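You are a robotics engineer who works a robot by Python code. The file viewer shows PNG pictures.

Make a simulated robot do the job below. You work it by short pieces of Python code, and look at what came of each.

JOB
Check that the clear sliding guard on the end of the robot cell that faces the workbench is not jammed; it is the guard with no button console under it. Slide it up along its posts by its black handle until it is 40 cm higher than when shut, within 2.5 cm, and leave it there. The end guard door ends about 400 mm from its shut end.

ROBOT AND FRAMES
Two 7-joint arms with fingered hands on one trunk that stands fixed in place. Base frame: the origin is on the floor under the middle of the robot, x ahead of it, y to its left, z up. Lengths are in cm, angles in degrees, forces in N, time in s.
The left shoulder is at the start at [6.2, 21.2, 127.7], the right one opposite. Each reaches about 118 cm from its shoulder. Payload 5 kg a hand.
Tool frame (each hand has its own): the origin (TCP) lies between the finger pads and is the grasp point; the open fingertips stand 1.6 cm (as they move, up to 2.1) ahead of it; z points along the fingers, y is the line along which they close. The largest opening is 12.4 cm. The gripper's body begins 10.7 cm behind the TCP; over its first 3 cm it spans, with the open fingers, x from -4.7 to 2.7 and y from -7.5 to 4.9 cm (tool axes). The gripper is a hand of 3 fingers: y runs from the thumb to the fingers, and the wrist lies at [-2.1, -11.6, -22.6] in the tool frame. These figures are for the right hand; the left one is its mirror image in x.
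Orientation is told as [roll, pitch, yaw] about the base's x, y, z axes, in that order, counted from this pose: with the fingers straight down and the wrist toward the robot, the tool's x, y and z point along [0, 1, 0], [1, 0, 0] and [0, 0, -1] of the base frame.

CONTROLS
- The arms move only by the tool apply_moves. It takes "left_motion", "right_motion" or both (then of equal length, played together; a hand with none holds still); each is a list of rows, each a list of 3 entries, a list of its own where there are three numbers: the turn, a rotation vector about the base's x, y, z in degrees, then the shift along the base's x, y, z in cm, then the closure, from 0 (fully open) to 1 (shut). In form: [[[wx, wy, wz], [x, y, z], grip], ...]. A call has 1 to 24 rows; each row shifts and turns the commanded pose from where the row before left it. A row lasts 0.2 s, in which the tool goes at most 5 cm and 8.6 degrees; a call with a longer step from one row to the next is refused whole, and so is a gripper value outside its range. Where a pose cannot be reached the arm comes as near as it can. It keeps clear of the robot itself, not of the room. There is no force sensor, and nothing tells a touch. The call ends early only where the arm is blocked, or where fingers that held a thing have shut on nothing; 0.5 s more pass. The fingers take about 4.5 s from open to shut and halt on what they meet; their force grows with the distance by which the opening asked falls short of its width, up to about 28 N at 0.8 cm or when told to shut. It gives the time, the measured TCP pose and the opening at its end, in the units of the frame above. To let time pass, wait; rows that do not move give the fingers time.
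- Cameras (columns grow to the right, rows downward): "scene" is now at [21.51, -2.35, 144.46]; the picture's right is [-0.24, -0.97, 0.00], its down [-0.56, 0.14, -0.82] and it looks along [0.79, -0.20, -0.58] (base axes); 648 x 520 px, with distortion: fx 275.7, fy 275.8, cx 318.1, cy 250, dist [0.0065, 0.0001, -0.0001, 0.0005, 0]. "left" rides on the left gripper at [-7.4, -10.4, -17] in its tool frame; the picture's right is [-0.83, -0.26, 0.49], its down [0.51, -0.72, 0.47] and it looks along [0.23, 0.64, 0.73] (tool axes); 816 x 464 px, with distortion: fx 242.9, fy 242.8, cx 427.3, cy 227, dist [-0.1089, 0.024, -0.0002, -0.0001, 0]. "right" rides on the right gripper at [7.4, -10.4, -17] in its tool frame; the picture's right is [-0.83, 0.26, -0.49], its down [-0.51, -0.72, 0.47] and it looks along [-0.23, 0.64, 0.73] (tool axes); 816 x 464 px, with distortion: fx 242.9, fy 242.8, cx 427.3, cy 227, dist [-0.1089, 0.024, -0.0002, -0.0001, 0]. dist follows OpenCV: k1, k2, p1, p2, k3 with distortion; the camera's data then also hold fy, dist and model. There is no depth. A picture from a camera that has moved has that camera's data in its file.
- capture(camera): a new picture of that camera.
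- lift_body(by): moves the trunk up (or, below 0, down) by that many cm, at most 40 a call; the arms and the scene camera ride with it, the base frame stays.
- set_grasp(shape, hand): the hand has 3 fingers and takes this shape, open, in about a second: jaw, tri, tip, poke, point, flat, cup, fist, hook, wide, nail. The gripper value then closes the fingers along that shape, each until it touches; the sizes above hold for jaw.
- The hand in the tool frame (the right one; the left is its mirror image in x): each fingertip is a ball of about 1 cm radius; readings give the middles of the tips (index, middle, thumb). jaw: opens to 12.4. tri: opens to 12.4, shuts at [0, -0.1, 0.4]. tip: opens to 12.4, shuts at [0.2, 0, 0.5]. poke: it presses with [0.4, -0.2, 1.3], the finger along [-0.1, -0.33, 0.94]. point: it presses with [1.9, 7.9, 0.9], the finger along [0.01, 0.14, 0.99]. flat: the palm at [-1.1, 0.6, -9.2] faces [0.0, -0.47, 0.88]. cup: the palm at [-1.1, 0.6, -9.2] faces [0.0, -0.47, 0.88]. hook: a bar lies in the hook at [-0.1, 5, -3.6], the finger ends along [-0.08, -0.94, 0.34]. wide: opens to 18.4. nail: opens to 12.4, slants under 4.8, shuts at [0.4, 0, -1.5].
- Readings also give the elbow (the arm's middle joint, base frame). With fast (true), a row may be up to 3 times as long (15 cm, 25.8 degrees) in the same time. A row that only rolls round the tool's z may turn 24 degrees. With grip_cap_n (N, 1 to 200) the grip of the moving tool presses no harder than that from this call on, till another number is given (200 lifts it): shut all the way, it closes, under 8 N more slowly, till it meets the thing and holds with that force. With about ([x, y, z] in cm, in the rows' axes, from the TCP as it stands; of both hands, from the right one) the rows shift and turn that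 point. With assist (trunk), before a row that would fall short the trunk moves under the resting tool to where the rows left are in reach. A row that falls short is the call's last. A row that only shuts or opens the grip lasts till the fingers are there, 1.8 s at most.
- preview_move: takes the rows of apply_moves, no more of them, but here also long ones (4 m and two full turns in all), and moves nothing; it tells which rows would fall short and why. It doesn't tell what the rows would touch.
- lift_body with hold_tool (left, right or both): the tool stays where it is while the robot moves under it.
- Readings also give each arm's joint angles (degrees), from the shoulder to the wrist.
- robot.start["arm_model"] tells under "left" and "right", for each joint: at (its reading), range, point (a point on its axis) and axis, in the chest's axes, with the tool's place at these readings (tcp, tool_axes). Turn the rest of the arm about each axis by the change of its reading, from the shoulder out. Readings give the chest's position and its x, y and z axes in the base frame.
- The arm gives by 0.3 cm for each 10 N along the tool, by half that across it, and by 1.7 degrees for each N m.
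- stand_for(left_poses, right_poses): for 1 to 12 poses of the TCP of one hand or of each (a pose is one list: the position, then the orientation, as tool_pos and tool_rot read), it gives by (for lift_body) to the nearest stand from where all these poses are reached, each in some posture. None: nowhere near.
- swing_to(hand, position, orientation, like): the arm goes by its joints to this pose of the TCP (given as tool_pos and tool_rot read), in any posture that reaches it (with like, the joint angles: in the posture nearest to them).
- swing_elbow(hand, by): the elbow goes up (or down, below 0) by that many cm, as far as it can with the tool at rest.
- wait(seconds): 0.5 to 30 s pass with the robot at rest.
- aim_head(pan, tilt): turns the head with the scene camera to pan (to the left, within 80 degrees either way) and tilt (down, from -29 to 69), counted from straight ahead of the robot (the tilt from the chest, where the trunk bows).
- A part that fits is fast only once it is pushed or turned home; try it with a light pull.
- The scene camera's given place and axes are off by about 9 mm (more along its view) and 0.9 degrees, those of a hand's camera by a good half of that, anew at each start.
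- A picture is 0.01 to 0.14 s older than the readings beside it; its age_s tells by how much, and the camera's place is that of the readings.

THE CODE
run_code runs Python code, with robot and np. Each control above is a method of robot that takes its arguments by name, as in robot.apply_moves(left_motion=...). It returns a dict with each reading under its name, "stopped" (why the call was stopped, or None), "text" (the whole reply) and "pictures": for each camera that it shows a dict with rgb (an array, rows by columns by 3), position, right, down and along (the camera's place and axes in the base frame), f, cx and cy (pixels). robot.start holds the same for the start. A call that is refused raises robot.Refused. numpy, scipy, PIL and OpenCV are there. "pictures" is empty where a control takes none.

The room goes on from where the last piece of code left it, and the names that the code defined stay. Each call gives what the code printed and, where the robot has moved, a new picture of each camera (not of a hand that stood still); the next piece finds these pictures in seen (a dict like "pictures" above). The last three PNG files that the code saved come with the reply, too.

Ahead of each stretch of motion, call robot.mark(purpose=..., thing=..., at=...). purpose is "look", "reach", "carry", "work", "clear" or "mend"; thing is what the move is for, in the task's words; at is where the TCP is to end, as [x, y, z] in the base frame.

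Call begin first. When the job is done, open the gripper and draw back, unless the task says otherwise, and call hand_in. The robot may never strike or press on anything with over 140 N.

Request:
begin()

```text
The code runs in /workdir/runs/start0.
clock: 0.0
left_tool_pos: [56.85, 33.9, 147.96]
left_tool_rot: [0.1, 0.0, 0.0]
left_opening: 12.36
left_shape: jaw
left_fingertips: [[-0.85, 7.09, 0.39], [1.59, 7.18, 0.46], [0.04, -7.16, 0.13]]
left_joint angles: [19.9, 123.7, 39.2, 108.2, 112.1, -76.5, 37.7]
left_elbow: [10.86, 59.7, 156.3]
right_tool_pos: [57.6, -17.75, 154.01]
right_tool_rot: [-0.1, -0.1, 0.1]
right_opening: 12.37
right_shape: jaw
right_fingertips: [[0.89, 7.1, 0.41], [-1.65, 7.16, 0.51], [0.03, -7.17, 0.23]]
right_joint angles: [16.2, 141.9, 46.0, 103.2, 122.0, -72.9, 46.4]
right_elbow: [13.81, -48.79, 166.35]
trunk travel left (down, up): [-46.9, 9.5]
chest position: [4.42, -0.03, 128.49]
chest axes: [[0.9157, 0.0004, -0.4019], [-0.0004, 1.0, 0.0], [0.4019, 0.0002, 0.9157]]
head pan, tilt: [-13.9, 35.1]
at 0 s; pictures: scene, right, left
```

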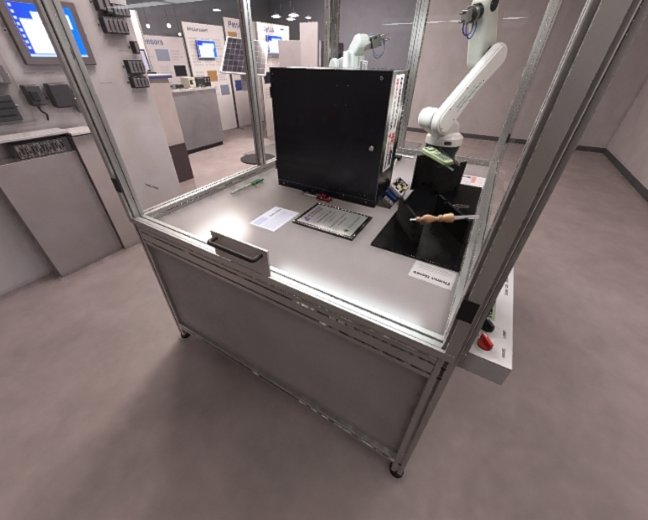

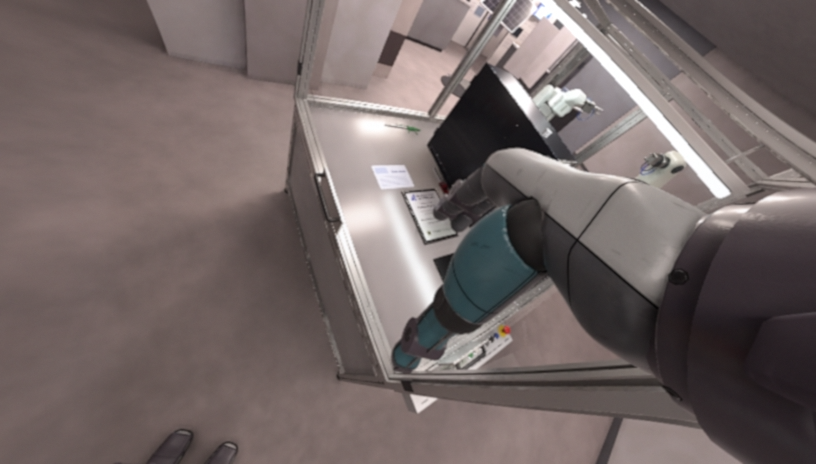

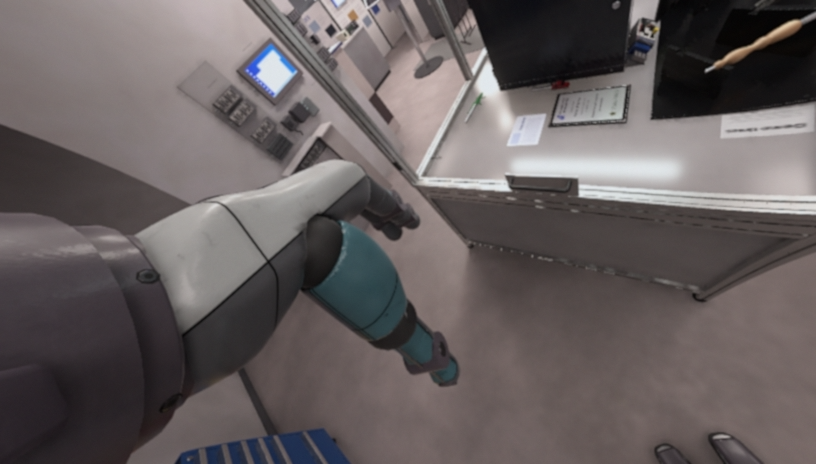

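```python
from PIL import Image
import cv2, json
S=robot.start
print(S.keys())
P=S['pictures']
for k,p in P.items():
    print(k,{a:(b if a!='rgb' else b.shape) for a,b in p.items()})
print(S['arm_model'])
def crop(p,box,sc,name):
    im=Image.fromarray(p['rgb']).crop(box)
    im=im.resize((im.width*sc,im.height*sc),Image.BICUBIC); im.save(name)
crop(P['scene'],(190,215,290,290),10,'a.png')
crop(P['left'],(490,160,600,215),10,'b.png')
crop(P['right'],(295,155,365,240),10,'c.png')
```

```text
dict_keys(['stopped', 'text', 'clock', 'left_tool_pos', 'left_tool_rot', 'left_opening', 'left_shape', 'left_fingertips', 'left_joint angles', 'left_elbow', 'right_tool_pos', 'right_tool_rot', 'right_opening', 'right_shape', 'right_fingertips', 'right_joint angles', 'right_elbow', 'trunk travel left (down, up)', 'chest position', 'chest axes', 'head pan, tilt', 'pictures', 'arm_model'])
scene {'position': array([ 21.51,  -2.35, 144.46]), 'right': array([-0.2392, -0.971 ,  0.    ]), 'down': array([-0.5589,  0.1377, -0.8177]), 'along': array([ 0.794 , -0.1956, -0.5756]), 'f': 275.7, 'cx': 318.1, 'cy': 250.0, 'fy': 275.8, 'dist': array([ 0.0065,  0.0001, -0.0001,  0.0005,  0.    ]), 'model': 'radial', 'age_s': 0.1, 'rgb': (520, 648, 3)}
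right {'position': array([ 47.23, -10.31, 170.89]), 'right': array([ 0.2631, -0.8295,  0.4927]), 'down': array([-0.7193, -0.509 , -0.4728]), 'along': array([ 0.6429, -0.23  , -0.7305]), 'f': 242.9, 'cx': 427.3, 'cy': 227.0, 'fy': 242.8, 'dist': array([-1.089e-01,  2.400e-02, -2.000e-04, -1.000e-04,  0.000e+00]), 'model': 'radial', 'age_s': 0.122, 'rgb': (464, 816, 3)}
left {'position': array([ 46.43,  26.52, 165.2 ]), 'right': array([-0.2605, -0.8305, -0.4924]), 'down': array([-0.7226,  0.506 , -0.471 ]), 'along': array([ 0.6403,  0.2332, -0.7318]), 'f': 242.9, 'cx': 427.3, 'cy': 227.0, 'fy': 242.8, 'dist': array([-1.089e-01,  2.400e-02, -2.000e-04, -1.000e-04,  0.000e+00]), 'model': 'radial', 'age_s': 0.124, 'rgb': (464, 816, 3)}
{'left': {'at': [19.89, 123.71, 39.25, 108.23, 112.05, -76.49, 37.66], 'range': [[-66.0, 170.0], [-23.0, 147.0], [-147.0, 147.0], [2.0, 144.0], [-164.0, 164.0], [-115.0, 115.0], [-172.0, 172.0]], 'point': [[2.0, 12.79, 0.0], [2.0, 21.17, 0.0], [-0.71, 33.11, 7.49], [-5.07, 59.71, 27.69], [3.11, 53.76, 38.19], [20.55, 35.93, 54.92], [25.34, 35.93, 52.23]], 'axis': [[0.0, -1.0, 0.0], [0.9403, 0.0, 0.3403], [0.1889, -0.8319, -0.5219], [0.8141, 0.4298, -0.3905], [-0.5806, 0.5938, -0.5571], [-0.2987, -0.7918, -0.5327], [-0.8721, -0.0002, 0.4893]], 'slides': [False, False, False, False, False, False, False], 'tcp': [40.22, 33.8, 38.93], 'tool_axes': [[-0.0004, 1.0, -0.0002], [0.9156, 0.0004, 0.402], [0.402, 0.0, -0.9156]]}, 'right': {'at': [16.17, 141.85, 46.04, 103.18, 122.01, -72.92, 46.36], 'range': [[-66.0, 170.0], [-23.0, 147.0], [-147.0, 147.0], [2.0, 144.0], [-164.0, 164.0], [-115.0, 115.0], [-172.0, 172.0]], 'point': [[2.0, -12.8, 0.0], [2.0, -21.17, 0.0], [-1.14, -30.04, 10.84], [-6.53, -48.69, 38.36], [1.33, -40.61, 47.61], [18.7, -19.83, 60.57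], [23.5, -19.83, 57.88]], 'axis': [[0.0, -1.0, 0.0], [-0.9605, 0.0, -0.2784], [-0.219, -0.6177, 0.7553], [-0.8108, 0.5459, 0.2114], [0.5785, 0.6921, 0.4317], [0.354, -0.6899, 0.6315], [0.8723, 0.0001, -0.489]], 'slides': [False, False, False, False, False, False, False], 'tcp': [38.37, -17.69, 44.59], 'tool_axes': [[-0.0003, 1.0, -0.0002], [0.9155, 0.0003, 0.4024], [0.4024, -0.0001, -0.9155]]}}
at 0 s; pictures: a.png, b.png, c.png
```

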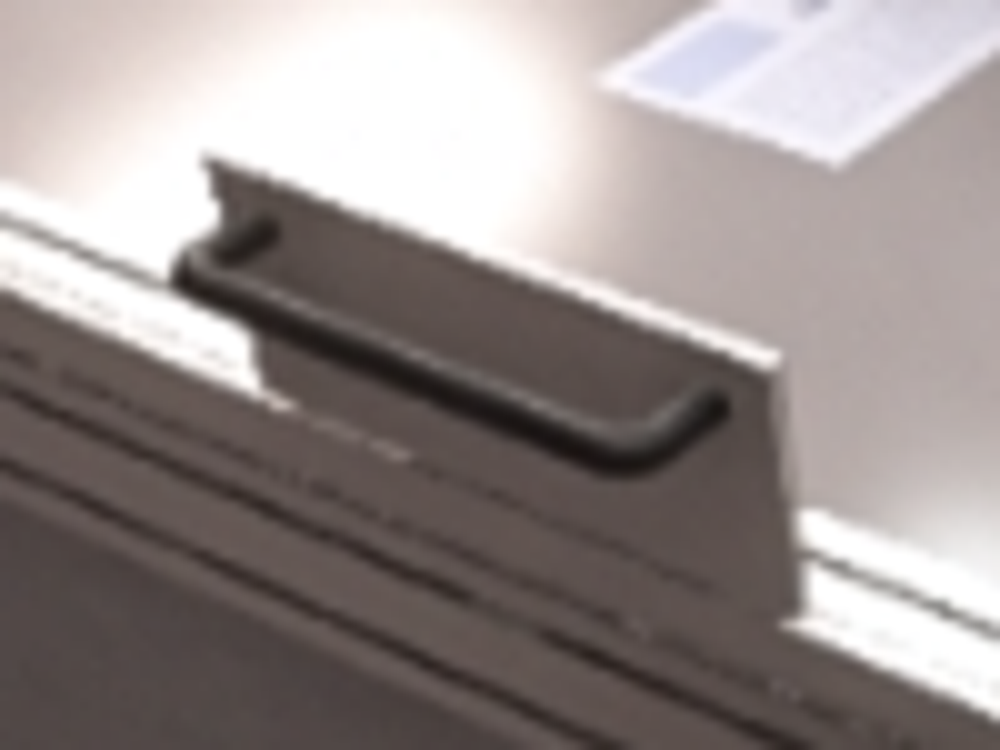

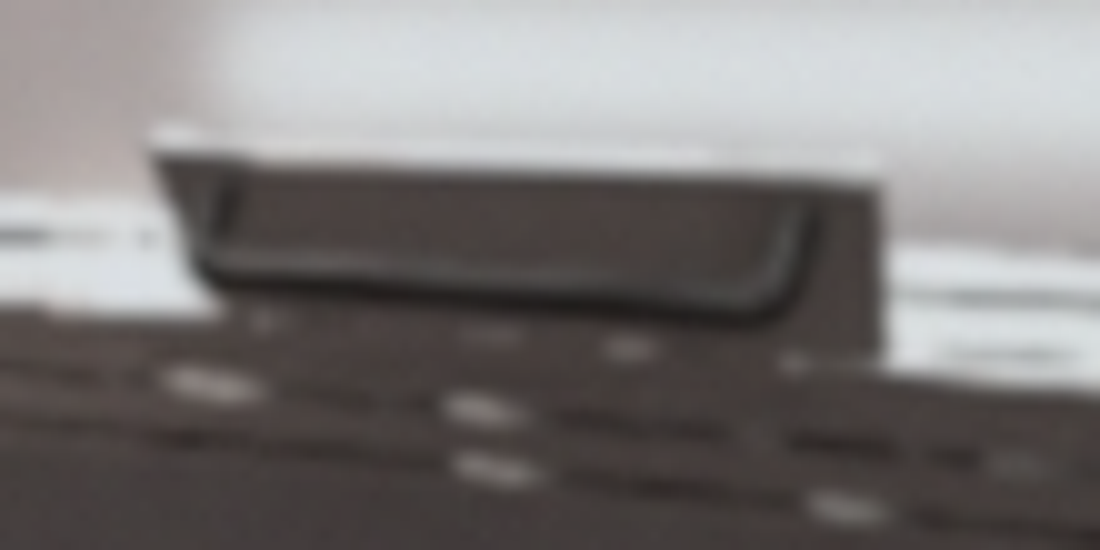

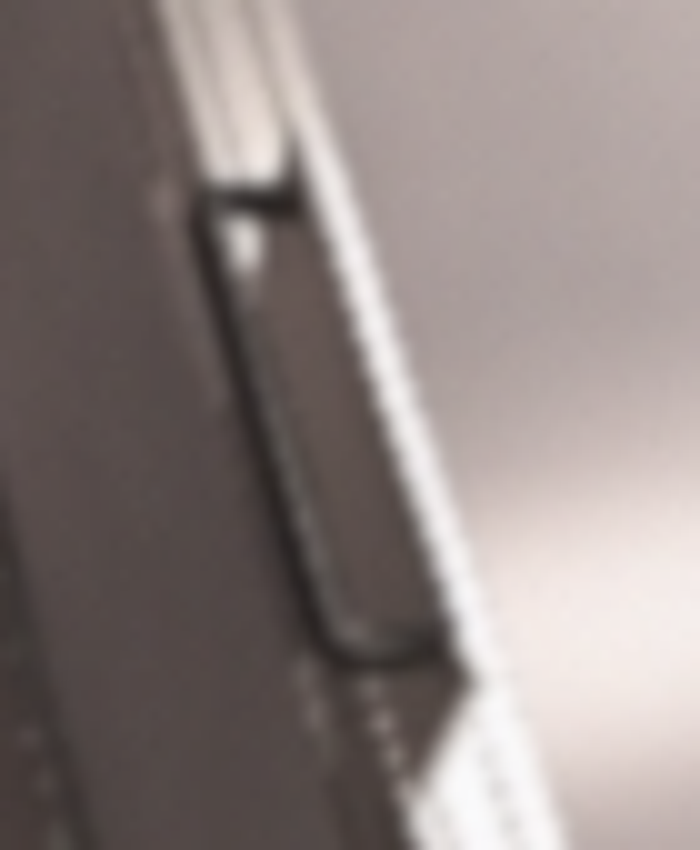

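```python
np.set_printoptions(precision=2,suppress=True)
def K(p): return np.array([[p['f'],0,p['cx']],[0,p['fy'],p['cy']],[0,0,1]])
def ray(p,uv):
    x=cv2.undistortPointsIter(np.array([[uv]],float),K(p),np.array(p['dist']),None,None,(3,100,1e-9))[0,0]
    d=x[0]*p['right']+x[1]*p['down']+p['along']
    return np.array(p['position']),d/np.linalg.norm(d)
def proj(p,X):
    X=np.atleast_2d(X).astype(float)
    R=np.array([p['right'],p['down'],p['along']])
    c=(X-p['position'])@R.T
    return cv2.projectPoints(c,np.zeros(3),np.zeros(3),K(p),np.array(p['dist']))[0][:,0]
def tri(obs):
    A=np.zeros((3,3));b=np.zeros(3);rs=[]
    for p,uv in obs:
        o,d=ray(p,uv);M=np.eye(3)-np.outer(d,d);A+=M;b+=M@o;rs.append((o,M))
    X=np.linalg.solve(A,b)
    return X,[round(float(np.linalg.norm(M@(X-o))),2) for o,M in rs]
def c2(box,sc,uv): return (box[0]+uv[0]/sc-0.5,box[1]+uv[1]/sc-0.5)
bs=(190,215);bl=(490,160);br=(295,155)
pts={'plateTL':((203,153),(150,150),(297,132)),
'plateTR':((778,372),(880,188),(475,685)),
'plateBR':((800,620),(885,370),(412,795)),
'footL':((265,232),(228,185),(290,203)),
'footR':((712,402),(803,208),(437,642)),
'cornL':((180,272),(205,268),(200,200)),
'cornR':((630,462),(778,312),(335,660))}
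T={}
for k,(a,b,c) in pts.items():
    X,e=tri([(P['scene'],c2(bs,10,a)),(P['left'],c2(bl,10,b)),(P['right'],c2(br,10,c))]);T[k]=X
    X2,e2=tri([(P['left'],c2(bl,10,b)),(P['right'],c2(br,10,c))])
    print(k,X,e,X2,e2)
for k in P:
    im=Image.fromarray(P[k]['rgb']);im.resize((im.width*2,im.height*2),Image.BICUBIC).save(k+'.png')
```

```text
plateTL [111.24  13.77  94.84] [0.84, 0.79, 0.99] [111.6   13.37  94.59] [0.79, 0.79]
plateTR [93.89 -4.02 94.3 ] [0.34, 0.91, 1.02] [93.79 -4.14 94.61] [0.95, 0.95]
plateBR [94.01 -3.68 84.26] [0.43, 1.16, 1.39] [93.62 -3.71 85.26] [1.25, 1.25]
footL [109.35  12.22  92.86] [0.82, 0.89, 1.13] [108.63  11.85  94.12] [0.89, 0.89]
footR [95.53 -2.05 92.75] [0.69, 0.89, 1.12] [94.95 -2.15 94.06] [0.9, 0.9]
cornL [106.58  14.72  93.25] [0.78, 1.1, 1.37] [106.15  14.33  94.13] [1.16, 1.16]
cornR [92.85  0.66 92.57] [0.57, 0.94, 1.13] [92.65  0.46 93.16] [0.99, 0.99]
at 0 s; pictures: scene.png, right.png, left.png
```

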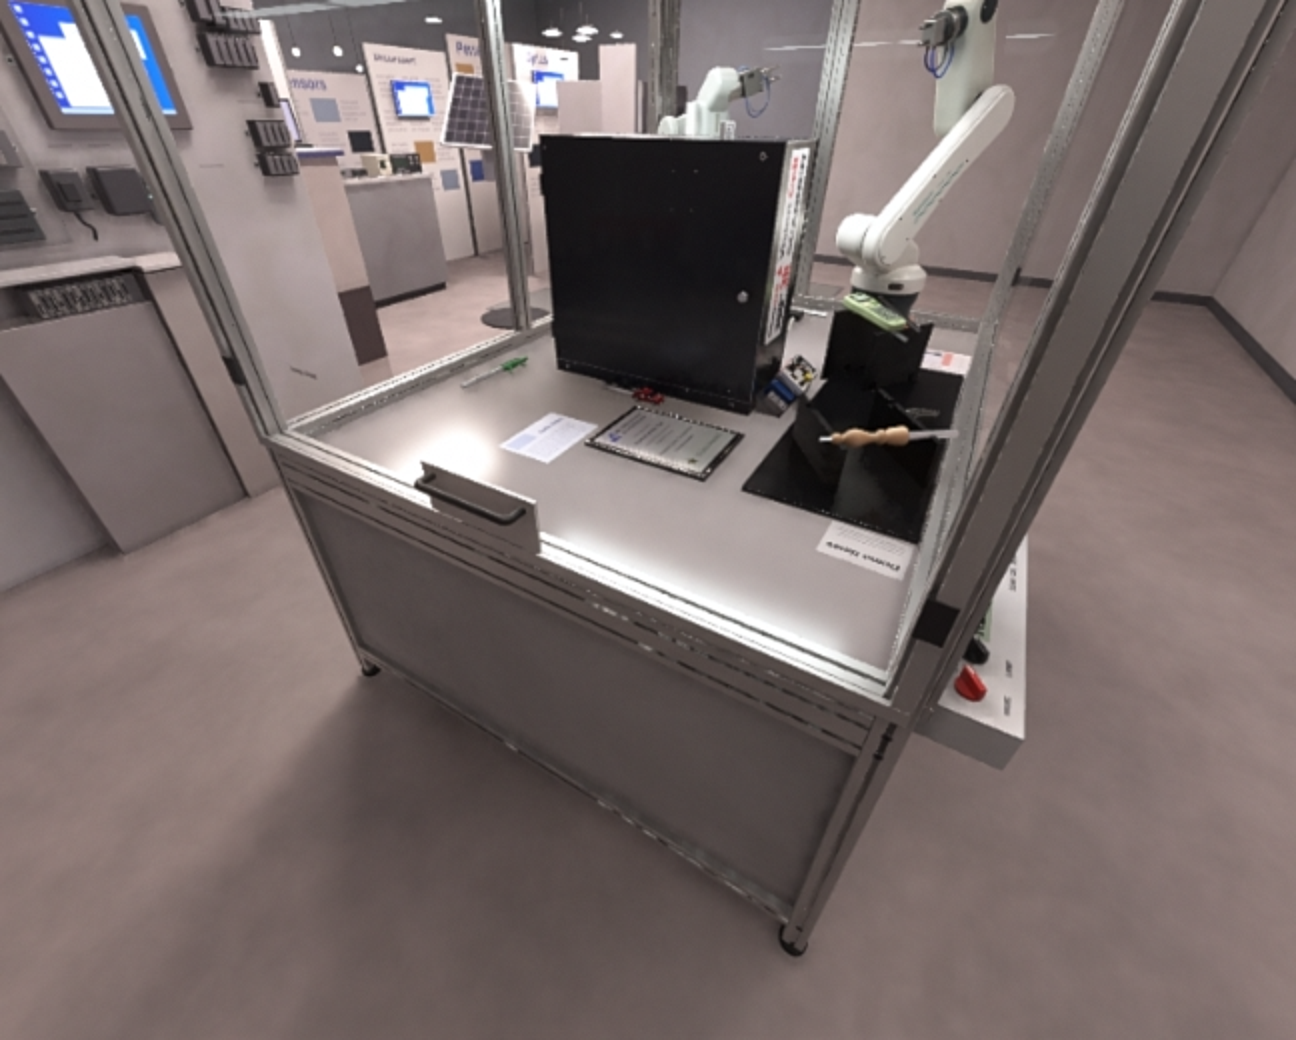

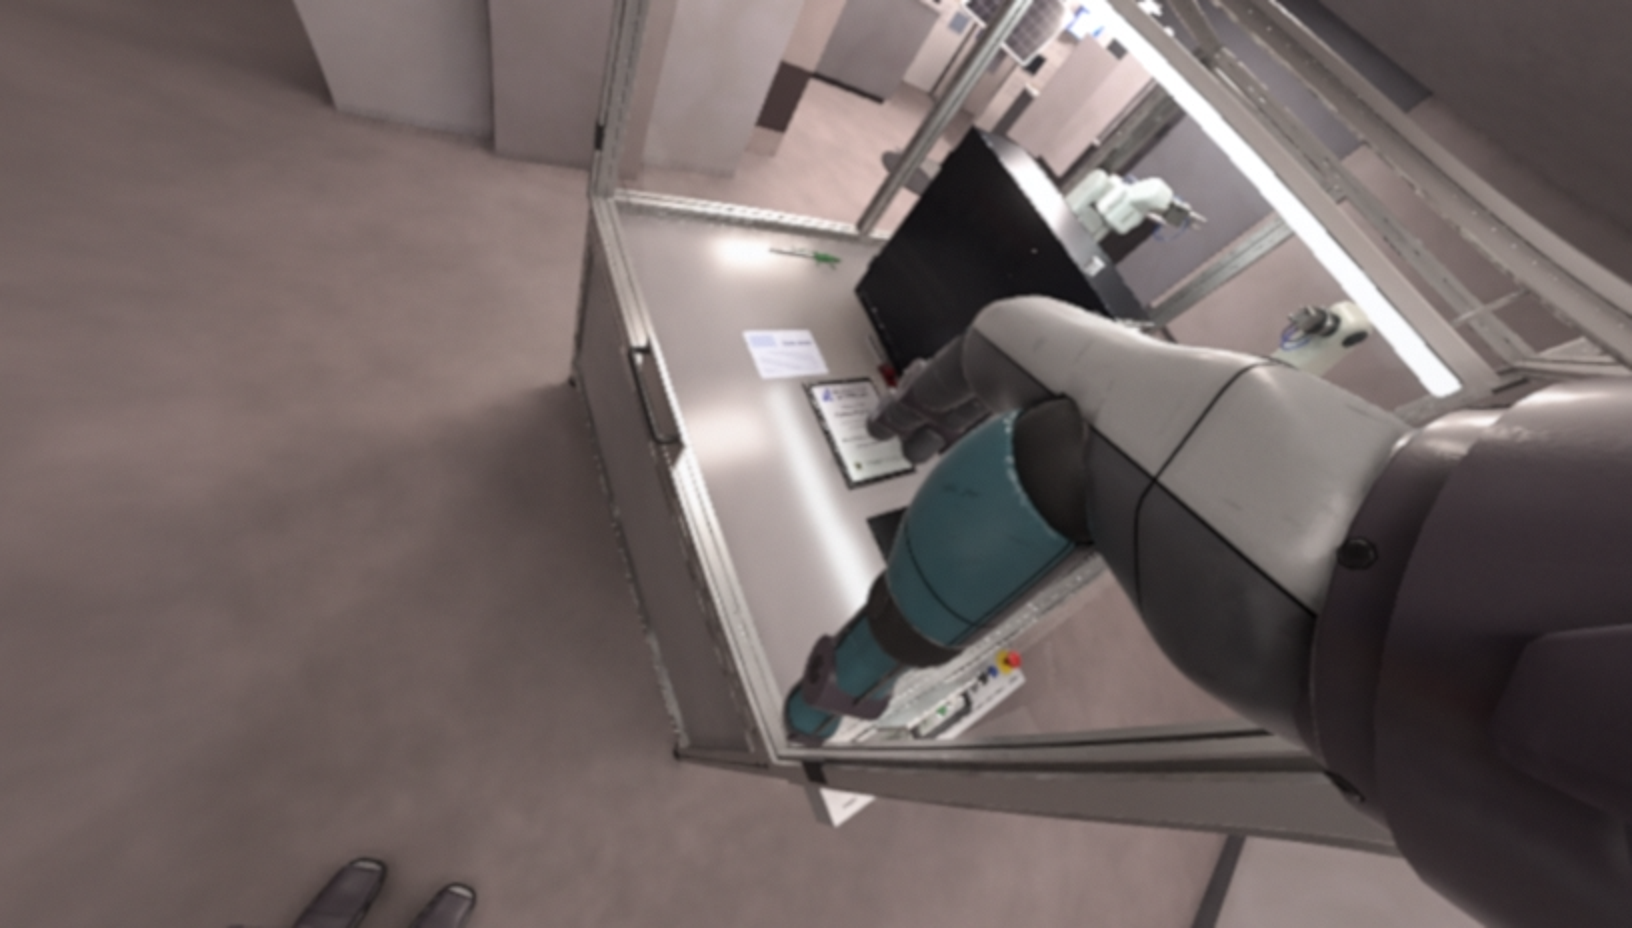

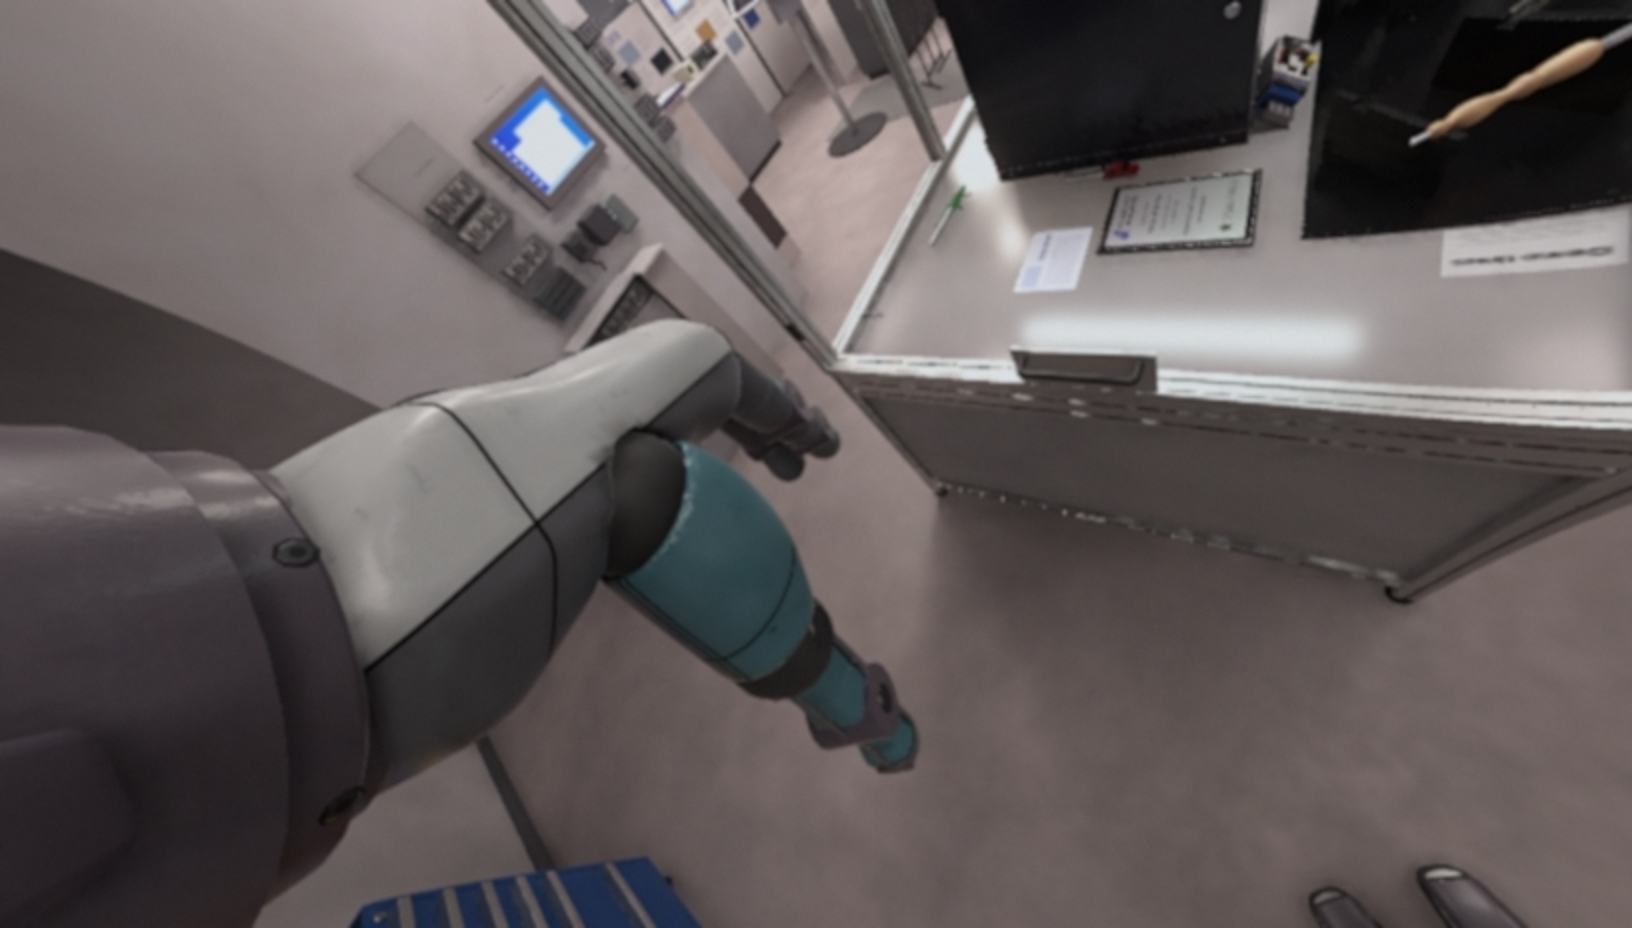

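```python
from scipy.spatial.transform import Rotation as Rot, Slerp
R0=np.array([[0,1,0],[1,0,0],[0,0,-1]],float).T
def Rof(rpy): return Rot.from_euler('xyz',rpy,degrees=True).as_matrix()@R0
def rpyof(R): return Rot.from_matrix(R@R0.T).as_euler('xyz',degrees=True)
h=lambda uv:(uv[0]/2-.5,uv[1]/2-.5)
for k,o in {'leftcorner':[('scene',(272,440)),('left',(832,368)),('right',(597,200))],
 'rightcorner':[('scene',(893,708)),('right',(775,763))],
 'footL':[('scene',(370,670)),('left',(942,491)),('right',(574,382))],
 'footR':[('scene',(793,942)),('left',(1398,594)),('right',(679,752))],
 'blockL':[('scene',(234,370)),('left',(795,332)),('right',(599,137))],
 'blockR':[('scene',(937,622)),('right',(815,772))],
 'paper':[('scene',(548,463)),('left',(1076,289)),('right',(762,378))],
 'cert':[('scene',(704,480)),('left',(1254,245)),('right',(850,488))],
 }.items():
    print(k,*tri([(P[c],h(uv)) for c,uv in o]))
H=(T['cornL']+T['cornR'])/2
u=T['plateTL']-T['plateTR'];u[2]=0;u/=np.linalg.norm(u)
a=np.array([u[1],-u[0],0]);up=np.array([0,0,1.])
print(H,u,a,np.degrees(np.arctan2(a[1],a[0])))
def Rg(tilt,palmup):
    t=np.radians(tilt) # + = fingers point up
    z=np.cos(t)*a+np.sin(t)*up; y=-np.sin(t)*a+np.cos(t)*up
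    if palmup:y=-y
    return np.array([np.cross(y,z),y,z]).T
p0=np.array(S['left_tool_pos']);Rs=Rof(S['left_tool_rot'])
for tilt,pu in [(0,0),(-10,0),(-20,0),(0,1),(15,1)]:
    R=Rg(tilt,pu);w=Rot.from_matrix(R@Rs.T).as_rotvec(degrees=True)
    rows=[[w.tolist(),(H-12*a-p0).tolist(),0.4],[[0,0,0],(12*a).tolist(),0.4],[[0,0,0],[0,0,40],0.4],[[0,0,0],(-12*a).tolist(),0.4]]
    r=robot.preview_move(left_motion=rows)
    print(tilt,pu,rpyof(R),w,np.linalg.norm(w));print(r['text'])
```

```text
leftcorner [151.57  51.62  82.51] [1.23, 1.02, 1.26]
rightcorner [ 56.4  -44.98  80.12] [0.68, 0.68]
footL [150.59  51.25   1.89] [1.71, 1.5, 2.02]
footR [ 55.96 -44.76  -0.96] [0.99, 1.21, 2.15]
blockL [149.36  52.08 100.32] [1.2, 1.11, 1.32]
blockR [ 55.38 -44.64  97.64] [0.63, 0.63]
paper [130.4   -8.93  80.24] [0.84, 1.25, 1.59]
cert [114.45 -40.16  80.73] [0.59, 1.36, 1.71]
[99.71  7.69 92.91] [0.7  0.72 0.  ] [ 0.72 -0.7   0.  ] -44.28055511501885
solution.py:74: UserWarning: Gimbal lock detected. Setting third angle to zero since it is not possible to uniquely determine all angles.
0 0 [-44.28 -90.     0.  ] [-34.7  -85.06 -34.7 ] 98.20092748430727
left hand would fall short: row 1, 2, 3, 4 (row 1: joint 1, 7 at its end (1 is at the shoulder); short by 15.6 cm and 23.0 degrees; another posture of the arm reaches the last pose; with assist the robot looks for a place from which the rows are in reach)
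left fingertips at the last pose, as now bent (base frame): [[90.8, 15.1, 140.1], [92.6, 16.8, 140.1], [91.3, 15.8, 125.8]]
-10 0 [  0.   -80.   -44.28] [-30.89 -75.68 -36.78] 89.63627235022345
left hand would fall short: row 1, 2, 3, 4 (row 1: joint 1, 7 at its end (1 is at the shoulder); short by 14.4 cm and 20.0 degrees; another posture of the arm reaches the last pose; with assist the robot looks for a place from which the rows are in reach)
left fingertips at the last pose, as now bent (base frame): [[91.7, 14.2, 139.9], [93.5, 15.9, 139.9], [90.4, 16.7, 125.9]]
-20 0 [  0.   -70.   -44.28] [-27.06 -66.27 -38.59] 81.32480889192846
left hand would fall short: row 1, 2, 3, 4 (row 1: joint 1, 7 at its end (1 is at the shoulder); short by 12.1 cm and 15.0 degrees; another posture of the arm reaches the last pose; with assist the robot looks for a place from which the rows are in reach)
left fingertips at the last pose, as now bent (base frame): [[92.5, 13.4, 139.5], [94.3, 15.1, 139.5], [89.5, 17.6, 126.1]]
0 1 [-135.72   90.      0.  ] [-101.38   41.15  101.38] 149.15680028892095
left hand would fall short: row 2 (row 2: joint 1, 2 at its end (1 is at the shoulder); short by 2.2 cm and 0.0 degrees; another posture of the arm reaches the last pose; with assist the robot looks for a place from which the rows are in reach)
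left fingertips at the last pose, as now bent (base frame): [[92.0, 16.3, 125.9], [90.4, 14.5, 125.9], [91.3, 15.8, 140.2]]
15 1 [180.    75.   -44.28] [-115.94   47.08   88.98] 153.54879399470622
left hand would fall short: row 1, 2, 3 (row 1: joint 1, 5 at its end (1 is at the shoulder); short by 6.5 cm and 15.0 degrees; another posture of the arm reaches the last pose; with assist the robot looks for a place from which the rows are in reach)
left fingertips at the last pose, as now bent (base frame): [[93.3, 15.1, 126.2], [91.7, 13.2, 126.3], [89.9, 17.1, 140.0]]
at 0 s; pictures: scene
```

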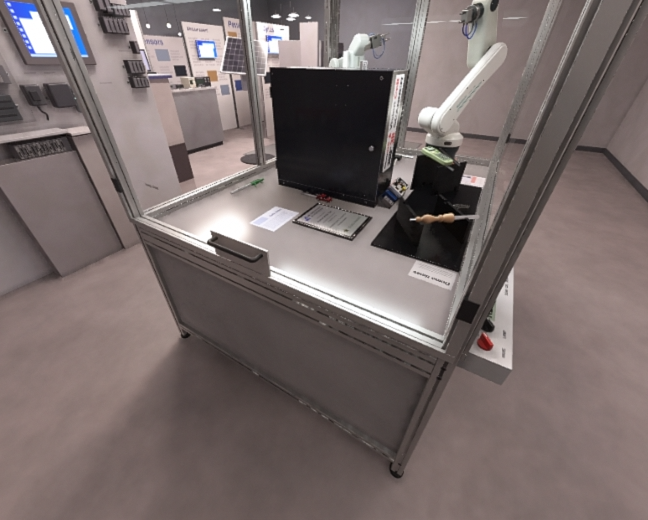

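```python
import warnings; warnings.filterwarnings('ignore')
from scipy.optimize import least_squares
M=S['arm_model']['left']
q0=np.array(M['at']);rng=np.array(M['range']);pp=np.array(M['point']);ax=np.array(M['axis'])
Cp=np.array(S['chest position']);Ca=np.array(S['chest axes']).T
def fk(q,full=False):
    R=np.eye(3);t=np.zeros(3);js=[]
    for i in range(7):
        js.append(Cp+Ca@(R@pp[i]+t))
        Ri=Rot.from_rotvec(ax[i]/np.linalg.norm(ax[i])*np.radians(q[i]-q0[i])).as_matrix()
        t=t+R@(pp[i]-Ri@pp[i]);R=R@Ri
    p=Cp+Ca@(R@np.array(M['tcp'])+t);Rt=Ca@R@np.array(M['tool_axes']).T
    return (p,Rt,np.array(js)) if full else (p,Rt)
print(fk(q0,True))
def ik(p,R,qs,w=0.002,qref=None):
    qref=qs if qref is None else qref
    def f(q):
        pq,Rq=fk(q)
        return np.r_[pq-p,Rot.from_matrix(Rq@R.T).as_rotvec(degrees=True)*0.5,w*(q-qref)]
    s=least_squares(f,np.clip(qs,rng[:,0]+3.1,rng[:,1]-3.1),bounds=(rng[:,0]+3,rng[:,1]-3),max_nfev=60)
    return s.x,np.linalg.norm(s.fun[:6])
rs=np.random.RandomState(0)
for tilt,pu in [(0,0),(-15,0),(0,1)]:
    R=Rg(tilt,pu);sol=[]
    for i in range(14):
        q,e=ik(H-12*a,R,rs.uniform(rng[:,0],rng[:,1]) if i else q0,w=0.005,qref=q0)
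        if e<0.3 and not any(np.abs(q-s).max()<8 for s in sol): sol.append(q)
    print('---',tilt,pu)
    for q in sorted(sol,key=lambda q:np.linalg.norm(q-q0)):
        print(q,round(np.linalg.norm(q-q0)),'elbow',fk(q,True)[2][3])
    poses=[list(x)+list(rpyof(R)) for x in (H-12*a,H,H+40*up,H+40*up-12*a)]
    print(robot.stand_for(left_poses=poses)['text'])
```

```text
(array([ 56.88,  33.79, 147.97]), array([[-0.,  1.,  0.],
       [ 1.,  0., -0.],
       [-0.,  0., -1.]]), array([[  6.25,  12.76, 127.69],
       [  6.24,  21.14, 127.69],
       [  6.77,  33.08, 135.63],
       [ 10.88,  59.68, 155.88],
       [ 22.59,  53.74, 162.21],
       [ 45.3 ,  35.92, 170.52],
       [ 48.6 ,  35.92, 166.13]]))
--- 0 0
[  56.05   -2.06   23.39   54.78  117.99  -71.62 -112.07] 207 elbow [34.64 20.86 89.01]
[ 62.49  28.49 -46.99  54.86  20.65  59.22  33.16] 219 elbow [35.28 41.67 95.47]
[  78.24   34.4   -85.48   54.76 -123.7   -69.21 -160.54] 353 elbow [ 40.21  45.24 103.85]
by: -30.0
--- -15 0
[ 51.51   4.21  11.76  67.11 111.04 -57.38 -98.22] 191 elbow [31.59 25.4  87.17]
[ 64.58  37.07 -53.33  67.16  21.15  40.89  35.57] 204 elbow [33.98 47.7  98.92]
[  78.65   41.63  -81.21   67.09 -130.05  -48.4  -159.1 ] 353 elbow [ 37.76  50.29 106.25]
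by: -30.0
--- 0 1
[-59.61 138.    49.46  87.   161.    -3.39 115.04] 144 elbow [ 43.63  51.14 129.74]
[ 54.31  21.75 -14.14  87.01  54.99 -65.95 148.04] 174 elbow [32.03 38.07 90.93]
[-58.56 138.69  47.6   87.04   0.76   3.16 -83.63] 201 elbow [ 43.9   50.75 130.38]
[126.38 -20.   141.95  87.   -52.16 -69.03  48.43] 265 elbow [ 51.47   6.87 134.97]
[ 81.57  47.25 -70.18  86.98 -99.88  32.   -13.85] 285 elbow [ 36.48  54.   110.13]
by: -10.0
at 0 s; pictures: scene
```

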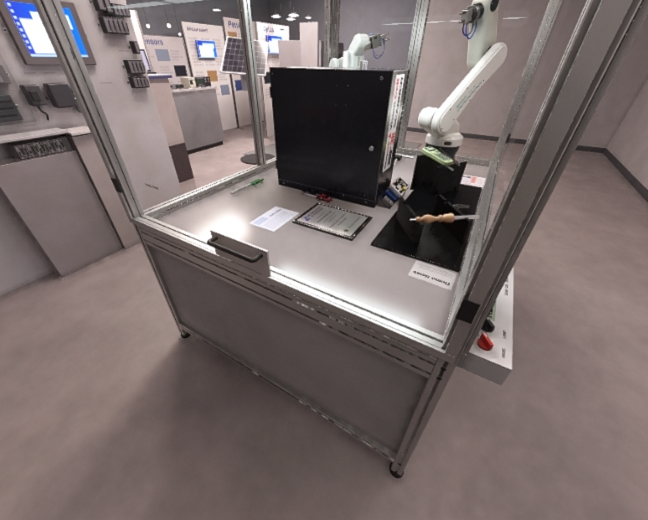

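```python
for tilt,pu in [(0,0),(-15,0),(-25,0),(0,1),(-10,1),(10,1)]:
    R=Rg(tilt,pu)
    print(tilt,pu,[robot.stand_for(left_poses=[list(map(float,x))+list(map(float,rpyof(R)))])['text'] for x in (H-12*a,H,H+20*up,H+40*up,H+40*up-12*a)])
def track(q,R):
    for x in (H-12*a,H-6*a,H,H+10*up,H+20*up,H+30*up,H+40*up,H+40*up-12*a):
        q,e=ik(x,R,q,w=0.003);J=fk(q,True)[2]
        print(q.round(0),round(e,2),J[3].round(0),round(np.linalg.norm(J[5]-J[1]),1))
    print()
track(np.array([62.49,28.49,-46.99,54.86,20.65,59.22,33.16]),Rg(0,0))
track(np.array([64.58,37.07,-53.33,67.16,21.15,40.89,35.57]),Rg(-15,0))
track(np.array([54.31,21.75,-14.14,87.01,54.99,-65.95,148.04]),Rg(0,1))
track(np.array([-59.61,138.,49.46,87.,161.,-3.39,115.04]),Rg(0,1))
```

```text
0 0 ['by: -20.0', 'by: -30.0', 'by: -30.0', 'by: -10.0', 'by: 0.0']
-15 0 ['by: -10.0', 'by: -30.0', 'by: -20.0', 'by: -10.0', 'by: 0.0']
-25 0 ['by: -10.0', 'by: -30.0', 'by: -20.0', 'by: -10.0', 'by: 0.0']
0 1 ['by: 0.0', 'by: -20.0', 'by: -10.0', 'by: 0.0', 'by: 0.0']
-10 1 ['by: 0.0', 'by: -20.0', 'by: -10.0', 'by: 0.0', 'by: 0.0']
10 1 ['by: 0.0', 'by: -10.0', 'by: -10.0', 'by: 0.0', 'by: 0.0']
[ 63.  28. -47.  55.  21.  59.  33.] 0.0 [35. 42. 95.] 85.0
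[ 68.  21. -49.  44.  19.  62.  34.] 0.0 [40. 36. 97.] 88.1
[ 76.  11. -51.  24.  17.  69.  36.] 0.0 [ 45.  28. 100.] 91.5
[ 74.  20. -48.  48.  19.  52.  35.] 0.0 [ 43.  35. 100.] 86.9
[ 76.  25. -47.  60.  21.  41.  36.] 0.0 [ 43.  39. 102.] 83.2
[ 80.  27. -46.  67.  22.  32.  38.] 0.0 [ 44.  41. 106.] 80.6
[ 86.  29. -46.  71.  23.  25.  41.] 0.0 [ 46.  42. 110.] 79.2
[ 78.  41. -41.  87.  26.  22.  42.] 0.0 [ 38.  51. 108.] 71.6

[ 65.  37. -53.  67.  21.  41.  36.] 0.0 [34. 48. 99.] 80.7
[ 69.  30. -55.  59.  20.  42.  36.] 0.0 [38. 43. 99.] 83.8
[ 74.  23. -57.  47.  18.  44.  38.] 0.0 [ 42.  37. 100.] 87.2
[ 77.  29. -56.  61.  20.  33.  39.] 0.0 [ 42.  41. 103.] 83.1
[ 82.  32. -56.  69.  21.  25.  43.] 0.0 [ 43.  44. 107.] 80.0
[ 89.  35. -58.  73.  22.  18.  47.] 0.0 [ 44.  46. 112.] 78.1
[ 98.  37. -62.  75.  23.  14.  53.] 0.0 [ 45.  47. 118.] 77.4
[ 92.  51. -58.  90.  25.  12.  54.] 0.0 [ 37.  56. 117.] 70.0

[ 54.  22. -14.  87.  55. -66. 148.] 0.0 [32. 38. 91.] 71.7
[ 60.  17. -17.  79.  52. -64. 147.] 0.0 [36. 34. 92.] 75.4
[ 65.  13. -19.  71.  51. -61. 146.] 0.0 [40. 31. 95.] 79.3
[ 70.  14. -19.  76.  50. -69. 153.] 0.0 [42. 32. 98.] 77.0
[ 76.  14. -18.  78.  50. -76. 158.] 0.0 [ 45.  32. 102.] 75.9
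[ 84.  14. -18.  78.  51. -82. 161.] 0.0 [ 48.  32. 107.] 76.1
[ 93.  13. -18.  74.  52. -87. 164.] 0.0 [ 51.  31. 114.] 77.7
[ 85.  21. -12.  91.  57. -95. 167.] 0.0 [ 47.  38. 109.] 69.9

[-60. 138.  49.  87. 161.  -3. 115.] 0.0 [ 44.  51. 130.] 71.7
[-63. 144.  53.  79. 147.  -6. 130.] 0.01 [ 47.  47. 128.] 75.4
[-63. 144.  58.  80. 117.  -8. 160.] 4.94 [ 47.  47. 128.] 75.2
[-63. 144.  68.  78. 108. -18. 167.] 0.94 [ 47.  47. 129.] 76.2
[-56. 144.  70.  78. 110. -25. 169.] 0.0 [ 46.  47. 133.] 75.9
[-50. 144.  71.  78. 114. -31. 169.] 0.0 [ 45.  47. 138.] 76.1
[-48. 144.  79.  74. 113. -42. 169.] 0.44 [ 45.  46. 140.] 77.6
[-36. 132.  65.  90. 119. -37. 169.] 0.0 [ 36.  55. 144.] 69.9
at 0 s; pictures: scene
```

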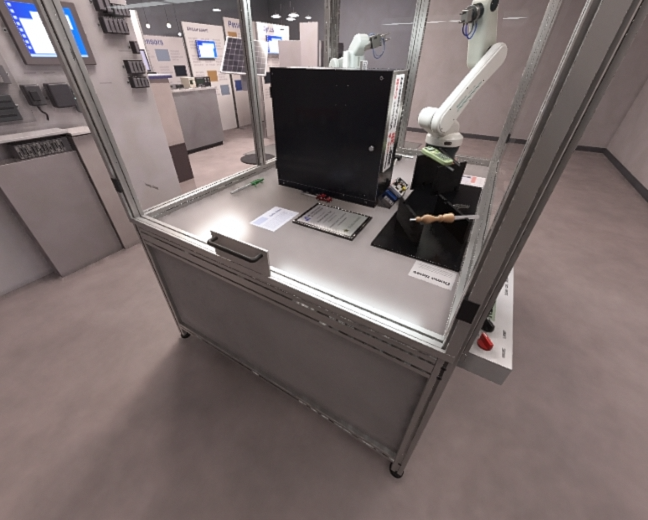

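```python
for tilt,pu in [(0,0),(-10,0),(-15,0),(-25,0),(0,1),(10,1)]:
    R=Rg(tilt,pu);w=Rot.from_matrix(R@Rs.T).as_rotvec(degrees=True)
    for nm,x in (('pre',H-12*a),('H',H),('H+2a',H+2*a),('top',H+40*up)):
        r=robot.preview_move(left_motion=[[w.tolist(),(x-p0).tolist(),0.4]])
        print(tilt,pu,nm,r['text'].split('\n')[0])
```

```text
0 0 pre left hand would fall short: row 1 (row 1: joint 1, 7 at its end (1 is at the shoulder); short by 15.6 cm and 23.0 degrees; another posture of the arm reaches the last pose; with assist the robot looks for a place from which the rows are in reach)
0 0 H left hand would fall short: row 1 (row 1: joint 1, 7 at its end (1 is at the shoulder); short by 17.0 cm and 23.0 degrees; another posture of the arm reaches the last pose; with assist the robot looks for a place from which the rows are in reach)
0 0 H+2a left hand would fall short: row 1 (row 1: joint 1, 7 at its end (1 is at the shoulder); short by 17.3 cm and 22.0 degrees; the last pose is in reach with the trunk moved by -15.0 cm; with assist the robot looks for a place from which the rows are in reach)
0 0 top left hand would fall short: row 1 (row 1: joint 1, 7 at its end (1 is at the shoulder); short by 6.9 cm and 13.0 degrees; another posture of the arm reaches the last pose; with assist the robot looks for a place from which the rows are in reach)
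-10 0 pre left hand would fall short: row 1 (row 1: joint 1, 7 at its end (1 is at the shoulder); short by 14.4 cm and 20.0 degrees; another posture of the arm reaches the last pose; with assist the robot looks for a place from which the rows are in reach)
-10 0 H left hand would fall short: row 1 (row 1: joint 1, 7 at its end (1 is at the shoulder); short by 14.8 cm and 18.0 degrees; another posture of the arm reaches the last pose; with assist the robot looks for a place from which the rows are in reach)
-10 0 H+2a left hand would fall short: row 1 (row 1: joint 1, 7 at its end (1 is at the shoulder); short by 15.4 cm and 19.0 degrees; another posture of the arm reaches the last pose; with assist the robot looks for a place from which the rows are in reach)
-10 0 top left hand would fall short: row 1 (row 1: joint 1, 7 at its end (1 is at the shoulder); short by 5.9 cm and 10.0 degrees; another posture of the arm reaches the last pose; with assist the robot looks for a place from which the rows are in reach)
-15 0 pre left hand would fall short: row 1 (row 1: joint 1, 7 at its end (1 is at the shoulder); short by 13.3 cm and 17.0 degrees; another posture of the arm reaches the last pose; with assist the robot looks for a place from which the rows are in reach)
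-15 0 H left hand would fall short: row 1 (row 1: joint 1, 7 at its end (1 is at the shoulder); short by 13.7 cm and 16.0 degrees; another posture of the arm reaches the last pose; with assist the robot looks for a place from which the rows are in reach)
-15 0 H+2a left hand would fall short: row 1 (row 1: joint 1, 7 at its end (1 is at the shoulder); short by 14.3 cm and 17.0 degrees; another posture of the arm reaches the last pose; with assist the robot looks for a place from which the rows are in reach)
-15 0 top left hand would fall short: row 1 (row 1: joint 1 at its end (1 is at the shoulder); short by 7.8 cm and 13.0 degrees; another posture of the arm reaches the last pose; with assist the robot looks for a place from which the rows are in reach)
-25 0 pre left hand would fall short: row 1 (row 1: joint 1, 7 at its end (1 is at the shoulder); short by 12.0 cm and 14.0 degrees; another posture of the arm reaches the last pose; with assist the robot looks for a place from which the rows are in reach)
-25 0 H left hand would fall short: row 1 (row 1: joint 1, 7 at its end (1 is at the shoulder); short by 12.4 cm and 13.0 degrees; another posture of the arm reaches the last pose; with assist the robot looks for a place from which the rows are in reach)
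-25 0 H+2a left hand would fall short: row 1 (row 1: joint 1, 7 at its end (1 is at the shoulder); short by 13.1 cm and 14.0 degrees; another posture of the arm reaches the last pose; with assist the robot looks for a place from which the rows are in reach)
-25 0 top every row is in reach
0 1 pre every row is in reach
0 1 H left hand would fall short: row 1 (row 1: joint 1, 2 at its end (1 is at the shoulder); short by 2.3 cm and 5.0 degrees; another posture of the arm reaches the last pose; with assist the robot looks for a place from which the rows are in reach)
0 1 H+2a left hand would fall short: row 1 (row 1: joint 1, 2 at its end (1 is at the shoulder); short by 4.5 cm and 9.0 degrees; another posture of the arm reaches the last pose; with assist the robot looks for a place from which the rows are in reach)
0 1 top every row is in reach
10 1 pre left hand would fall short: row 1 (row 1: joint 1, 5 at its end (1 is at the shoulder); short by 3.7 cm and 9.0 degrees; another posture of the arm reaches the last pose; with assist the robot looks for a place from which the rows are in reach)
10 1 H left hand would fall short: row 1 (row 1: joint 1, 5 at its end (1 is at the shoulder); short by 5.2 cm and 10.0 degrees; another posture of the arm reaches the last pose; with assist the robot looks for a place from which the rows are in reach)
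10 1 H+2a left hand would fall short: row 1 (row 1: joint 1, 2, 5 at its end (1 is at the shoulder); short by 5.3 cm and 10.0 degrees; another posture of the arm reaches the last pose; with assist the robot looks for a place from which the rows are in reach)
10 1 top every row is in reach
at 0 s; pictures: scene
```

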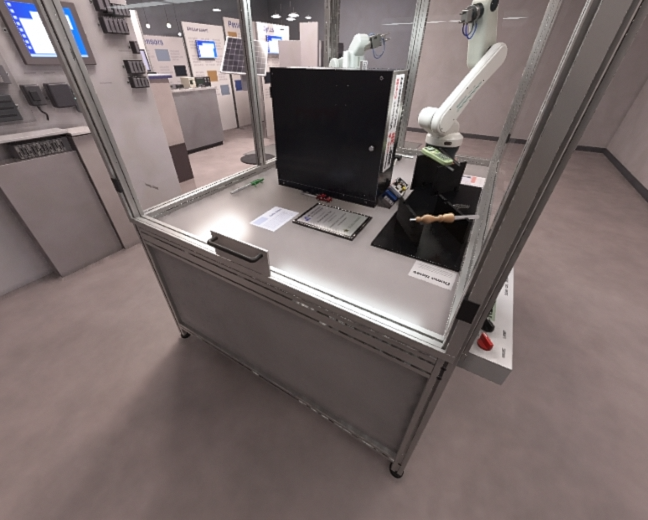

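```python
ang=np.radians(-44.5);a=np.array([np.cos(ang),np.sin(ang),0]);u=np.array([-a[1],a[0],0])
RG=Rg(-10,0)
pre=H-11*a
qp,e=ik(pre,RG,np.array([64.,35,-52,62,21,47,35]));print(qp,e,pre,rpyof(RG))
pl=T['plateTR']
for s in np.linspace(0,1,15):
    p,R,J=fk(q0+(qp-q0)*s,True)
    tips=[p+R@np.array(t) for t in ([0,8.5,1.5],[0,-8.3,1.5])]
    d=pre-p0;d/=np.linalg.norm(d);dev=np.linalg.norm((p-p0)-d*((p-p0)@d))
    print(round(s,2),p,'dev',round(dev,1),'clear',[round(float((pl-t)@a),1) for t in tips],'elbow',J[3].round(0))
```

```text
[ 64.5   33.4  -51.82  61.88  21.1   47.24  34.58] 1.5411145761634295e-05 [91.87 15.4  92.91] [ -0.  -80.  -44.5]
0.0 [ 56.88  33.79 147.97] dev 0.1 clear [46.8, 58.8] elbow [ 11.  60. 156.]
0.07 [ 61.81  41.48 148.33] dev 9.1 clear [49.1, 59.8] elbow [  9.  63. 151.]
0.14 [ 65.93  49.57 147.42] dev 18.1 clear [52.4, 61.4] elbow [  9.  65. 146.]
0.21 [ 69.37  57.37 145.01] dev 26.7 clear [56.2, 63.3] elbow [  8.  67. 141.]
0.29 [ 72.36  64.2  141.1 ] dev 34.3 clear [59.6, 65.0] elbow [  9.  68. 136.]
0.36 [ 75.14  69.44 135.88] dev 40.6 clear [61.9, 65.9] elbow [  9.  69. 130.]
0.43 [ 77.95  72.6  129.72] dev 45.2 clear [62.6, 65.5] elbow [ 11.  69. 125.]
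0.5 [ 80.93  73.35 123.08] dev 47.7 clear [61.3, 63.6] elbow [ 13.  68. 119.]
0.57 [ 84.09  71.51 116.41] dev 47.8 clear [57.8, 59.9] elbow [ 15.  66. 115.]
0.64 [ 87.3   67.07 110.16] dev 45.4 clear [52.2, 54.6] elbow [ 18.  64. 110.]
0.71 [ 90.3   60.15 104.66] dev 40.4 clear [44.9, 47.7] elbow [ 21.  61. 106.]
0.79 [ 92.68  51.02 100.17] dev 33.0 clear [36.5, 39.8] elbow [ 25.  58. 103.]
0.86 [94.01 40.11 96.77] dev 23.5 clear [27.7, 31.2] elbow [ 28.  54. 101.]
0.93 [93.85 28.   94.41] dev 12.3 clear [19.3, 22.8] elbow [32. 50. 99.]
1.0 [91.87 15.4  92.91] dev 0.0 clear [12.1, 15.0] elbow [35. 45. 98.]
at 0 s; pictures: none, as the robot has not moved
```

```python
pre=H-18*a
qp,e=ik(pre,RG,np.array([60.,40,-49,72,23,46,34]));print(qp,e,pre)
fl=lambda v:[float(x) for x in v]
robot.mark(purpose="reach",thing="black handle of the end guard",at=fl(H))
try:
    r=robot.swing_to(hand="left",position=fl(pre),orientation=[0,-80,-44.5],like=fl(qp));print(r['text'])
except robot.Refused as ex: print('refused',ex)
```

```text
[ 58.9   40.54 -49.35  70.28  22.8   47.35  34.06] 3.463545000618664e-05 [86.87 20.31 92.91]
refused it found no way there; nothing moved
at 0 s; pictures: scene
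```

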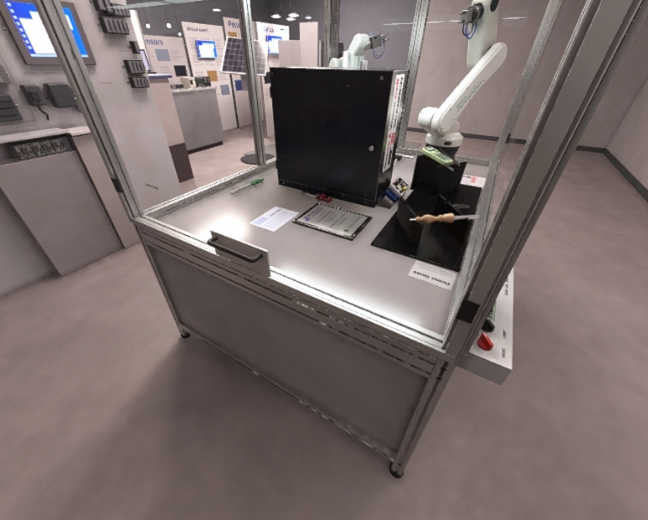

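```python
def rows_from(poses,p,R,grips):
    rows=[]
    for (pn,Rn),g in zip(poses,grips):
        rows.append([fl(Rot.from_matrix(Rn@R.T).as_rotvec(degrees=True)),fl(pn-p),float(g)]);p,R=pn,Rn
    return rows
pre=H-12*a
qp,e=ik(pre,RG,np.array([64.,35,-52,62,21,47,35]))
sl=Slerp([0,1],Rot.from_matrix([Rs,RG]))
def path(kp,kr,n=14):
    out=[]
    for s in np.linspace(0,1,n+1)[1:]:
        pj,Rj=fk(q0+(qp-q0)*s);pl_=p0+(pre-p0)*s;Rl=sl(s).as_matrix()
        out.append((pl_+kp*(pj-pl_),Rot.from_rotvec(kr*Rot.from_matrix(Rj@Rl.T).as_rotvec()).as_matrix()@Rl))
    return out
for p,R in path(1,1): print(p,rpyof(R))
for kp,kr in [(1,1),(0.6,1),(0.3,1),(0,1),(1,0),(0.6,0),(0.3,0)]:
    ps=path(kp,kr)+[(H,RG),(H+a,RG),(H+40*up,RG),(H+40*up-12*a,RG)]
    r=robot.preview_move(left_motion=rows_from(ps,p0,Rs,[0.4]*len(ps)))
    print(kp,kr,r['text'].split('\n')[0])
print(r.keys())
```

```text
[ 61.79  41.37 148.27] [-6.97 -9.39  5.15]
[ 65.91  49.33 147.33] [-13.38 -17.54  11.01]
[ 69.35  57.02 144.94] [-19.26 -24.43  17.13]
[ 72.33  63.74 141.08] [-24.49 -30.23  22.96]
[ 75.1   68.92 135.96] [-28.92 -35.19  27.93]
[ 77.87  72.06 129.91] [-32.44 -39.64  31.55]
[ 80.78  72.85 123.37] [-35.03 -43.9   33.42]
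[ 83.85  71.1  116.78] [-36.74 -48.24  33.29]
[ 86.95  66.79 110.56] [-37.63 -52.86  30.99]
[ 89.83  60.04 105.06] [-37.66 -57.87  26.37]
[ 92.11  51.11 100.51] [-36.53 -63.34  19.06]
[93.36 40.41 97.02] [-33.16 -69.2    8.05]
[93.15 28.51 94.54] [-24.27 -75.18  -9.88]
[91.15 16.1  92.91] [  0.  -80.  -44.5]
1 1 every row is in reach
0.6 1 every row is in reach
0.3 1 left hand would fall short: row 13, 14, 15, 16, 17, 18 (row 13: joint 1, 7 at its end (1 is at the shoulder); short by 5.7 cm and 12.0 degrees; another posture of the arm reaches the last pose; with assist the robot looks for a place from which the rows are in reach)
0 1 left hand would fall short: row 13, 14, 15, 16, 17, 18 (row 13: joint 1, 7 at its end (1 is at the shoulder); short by 2.1 cm and 5.0 degrees; another posture of the arm reaches the last pose; with assist the robot looks for a place from which the rows are in reach)
1 0 left hand would fall short: row 8, 9, 10, 11, 12, 13, 14, 15, 16, 17, 18 (row 8: joint 1, 5 at its end (1 is at the shoulder); short by 3.4 cm and 3.0 degrees; another posture of the arm reaches the last pose; with assist the robot looks for a place from which the rows are in reach)
0.6 0 left hand would fall short: row 8, 9, 10, 11, 12, 13, 14, 15, 16, 17, 18 (row 8: joint 1, 5 at its end (1 is at the shoulder); short by 0.6 cm and 1.0 degrees; another posture of the arm reaches the last pose; with assist the robot looks for a place from which the rows are in reach)
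0.3 0 left hand would fall short: row 14, 15, 16, 17 (row 14: joint 1, 2 at its end (1 is at the shoulder); short by 4.4 cm and 5.0 degrees; another posture of the arm reaches the last pose; with assist the robot looks for a place from which the rows are in reach)
dict_keys(['stopped', 'text', 'left hand would fall short', 'left fingertips at the last pose, as now bent (base frame)', 'pictures'])
at 0 s; pictures: scene
```

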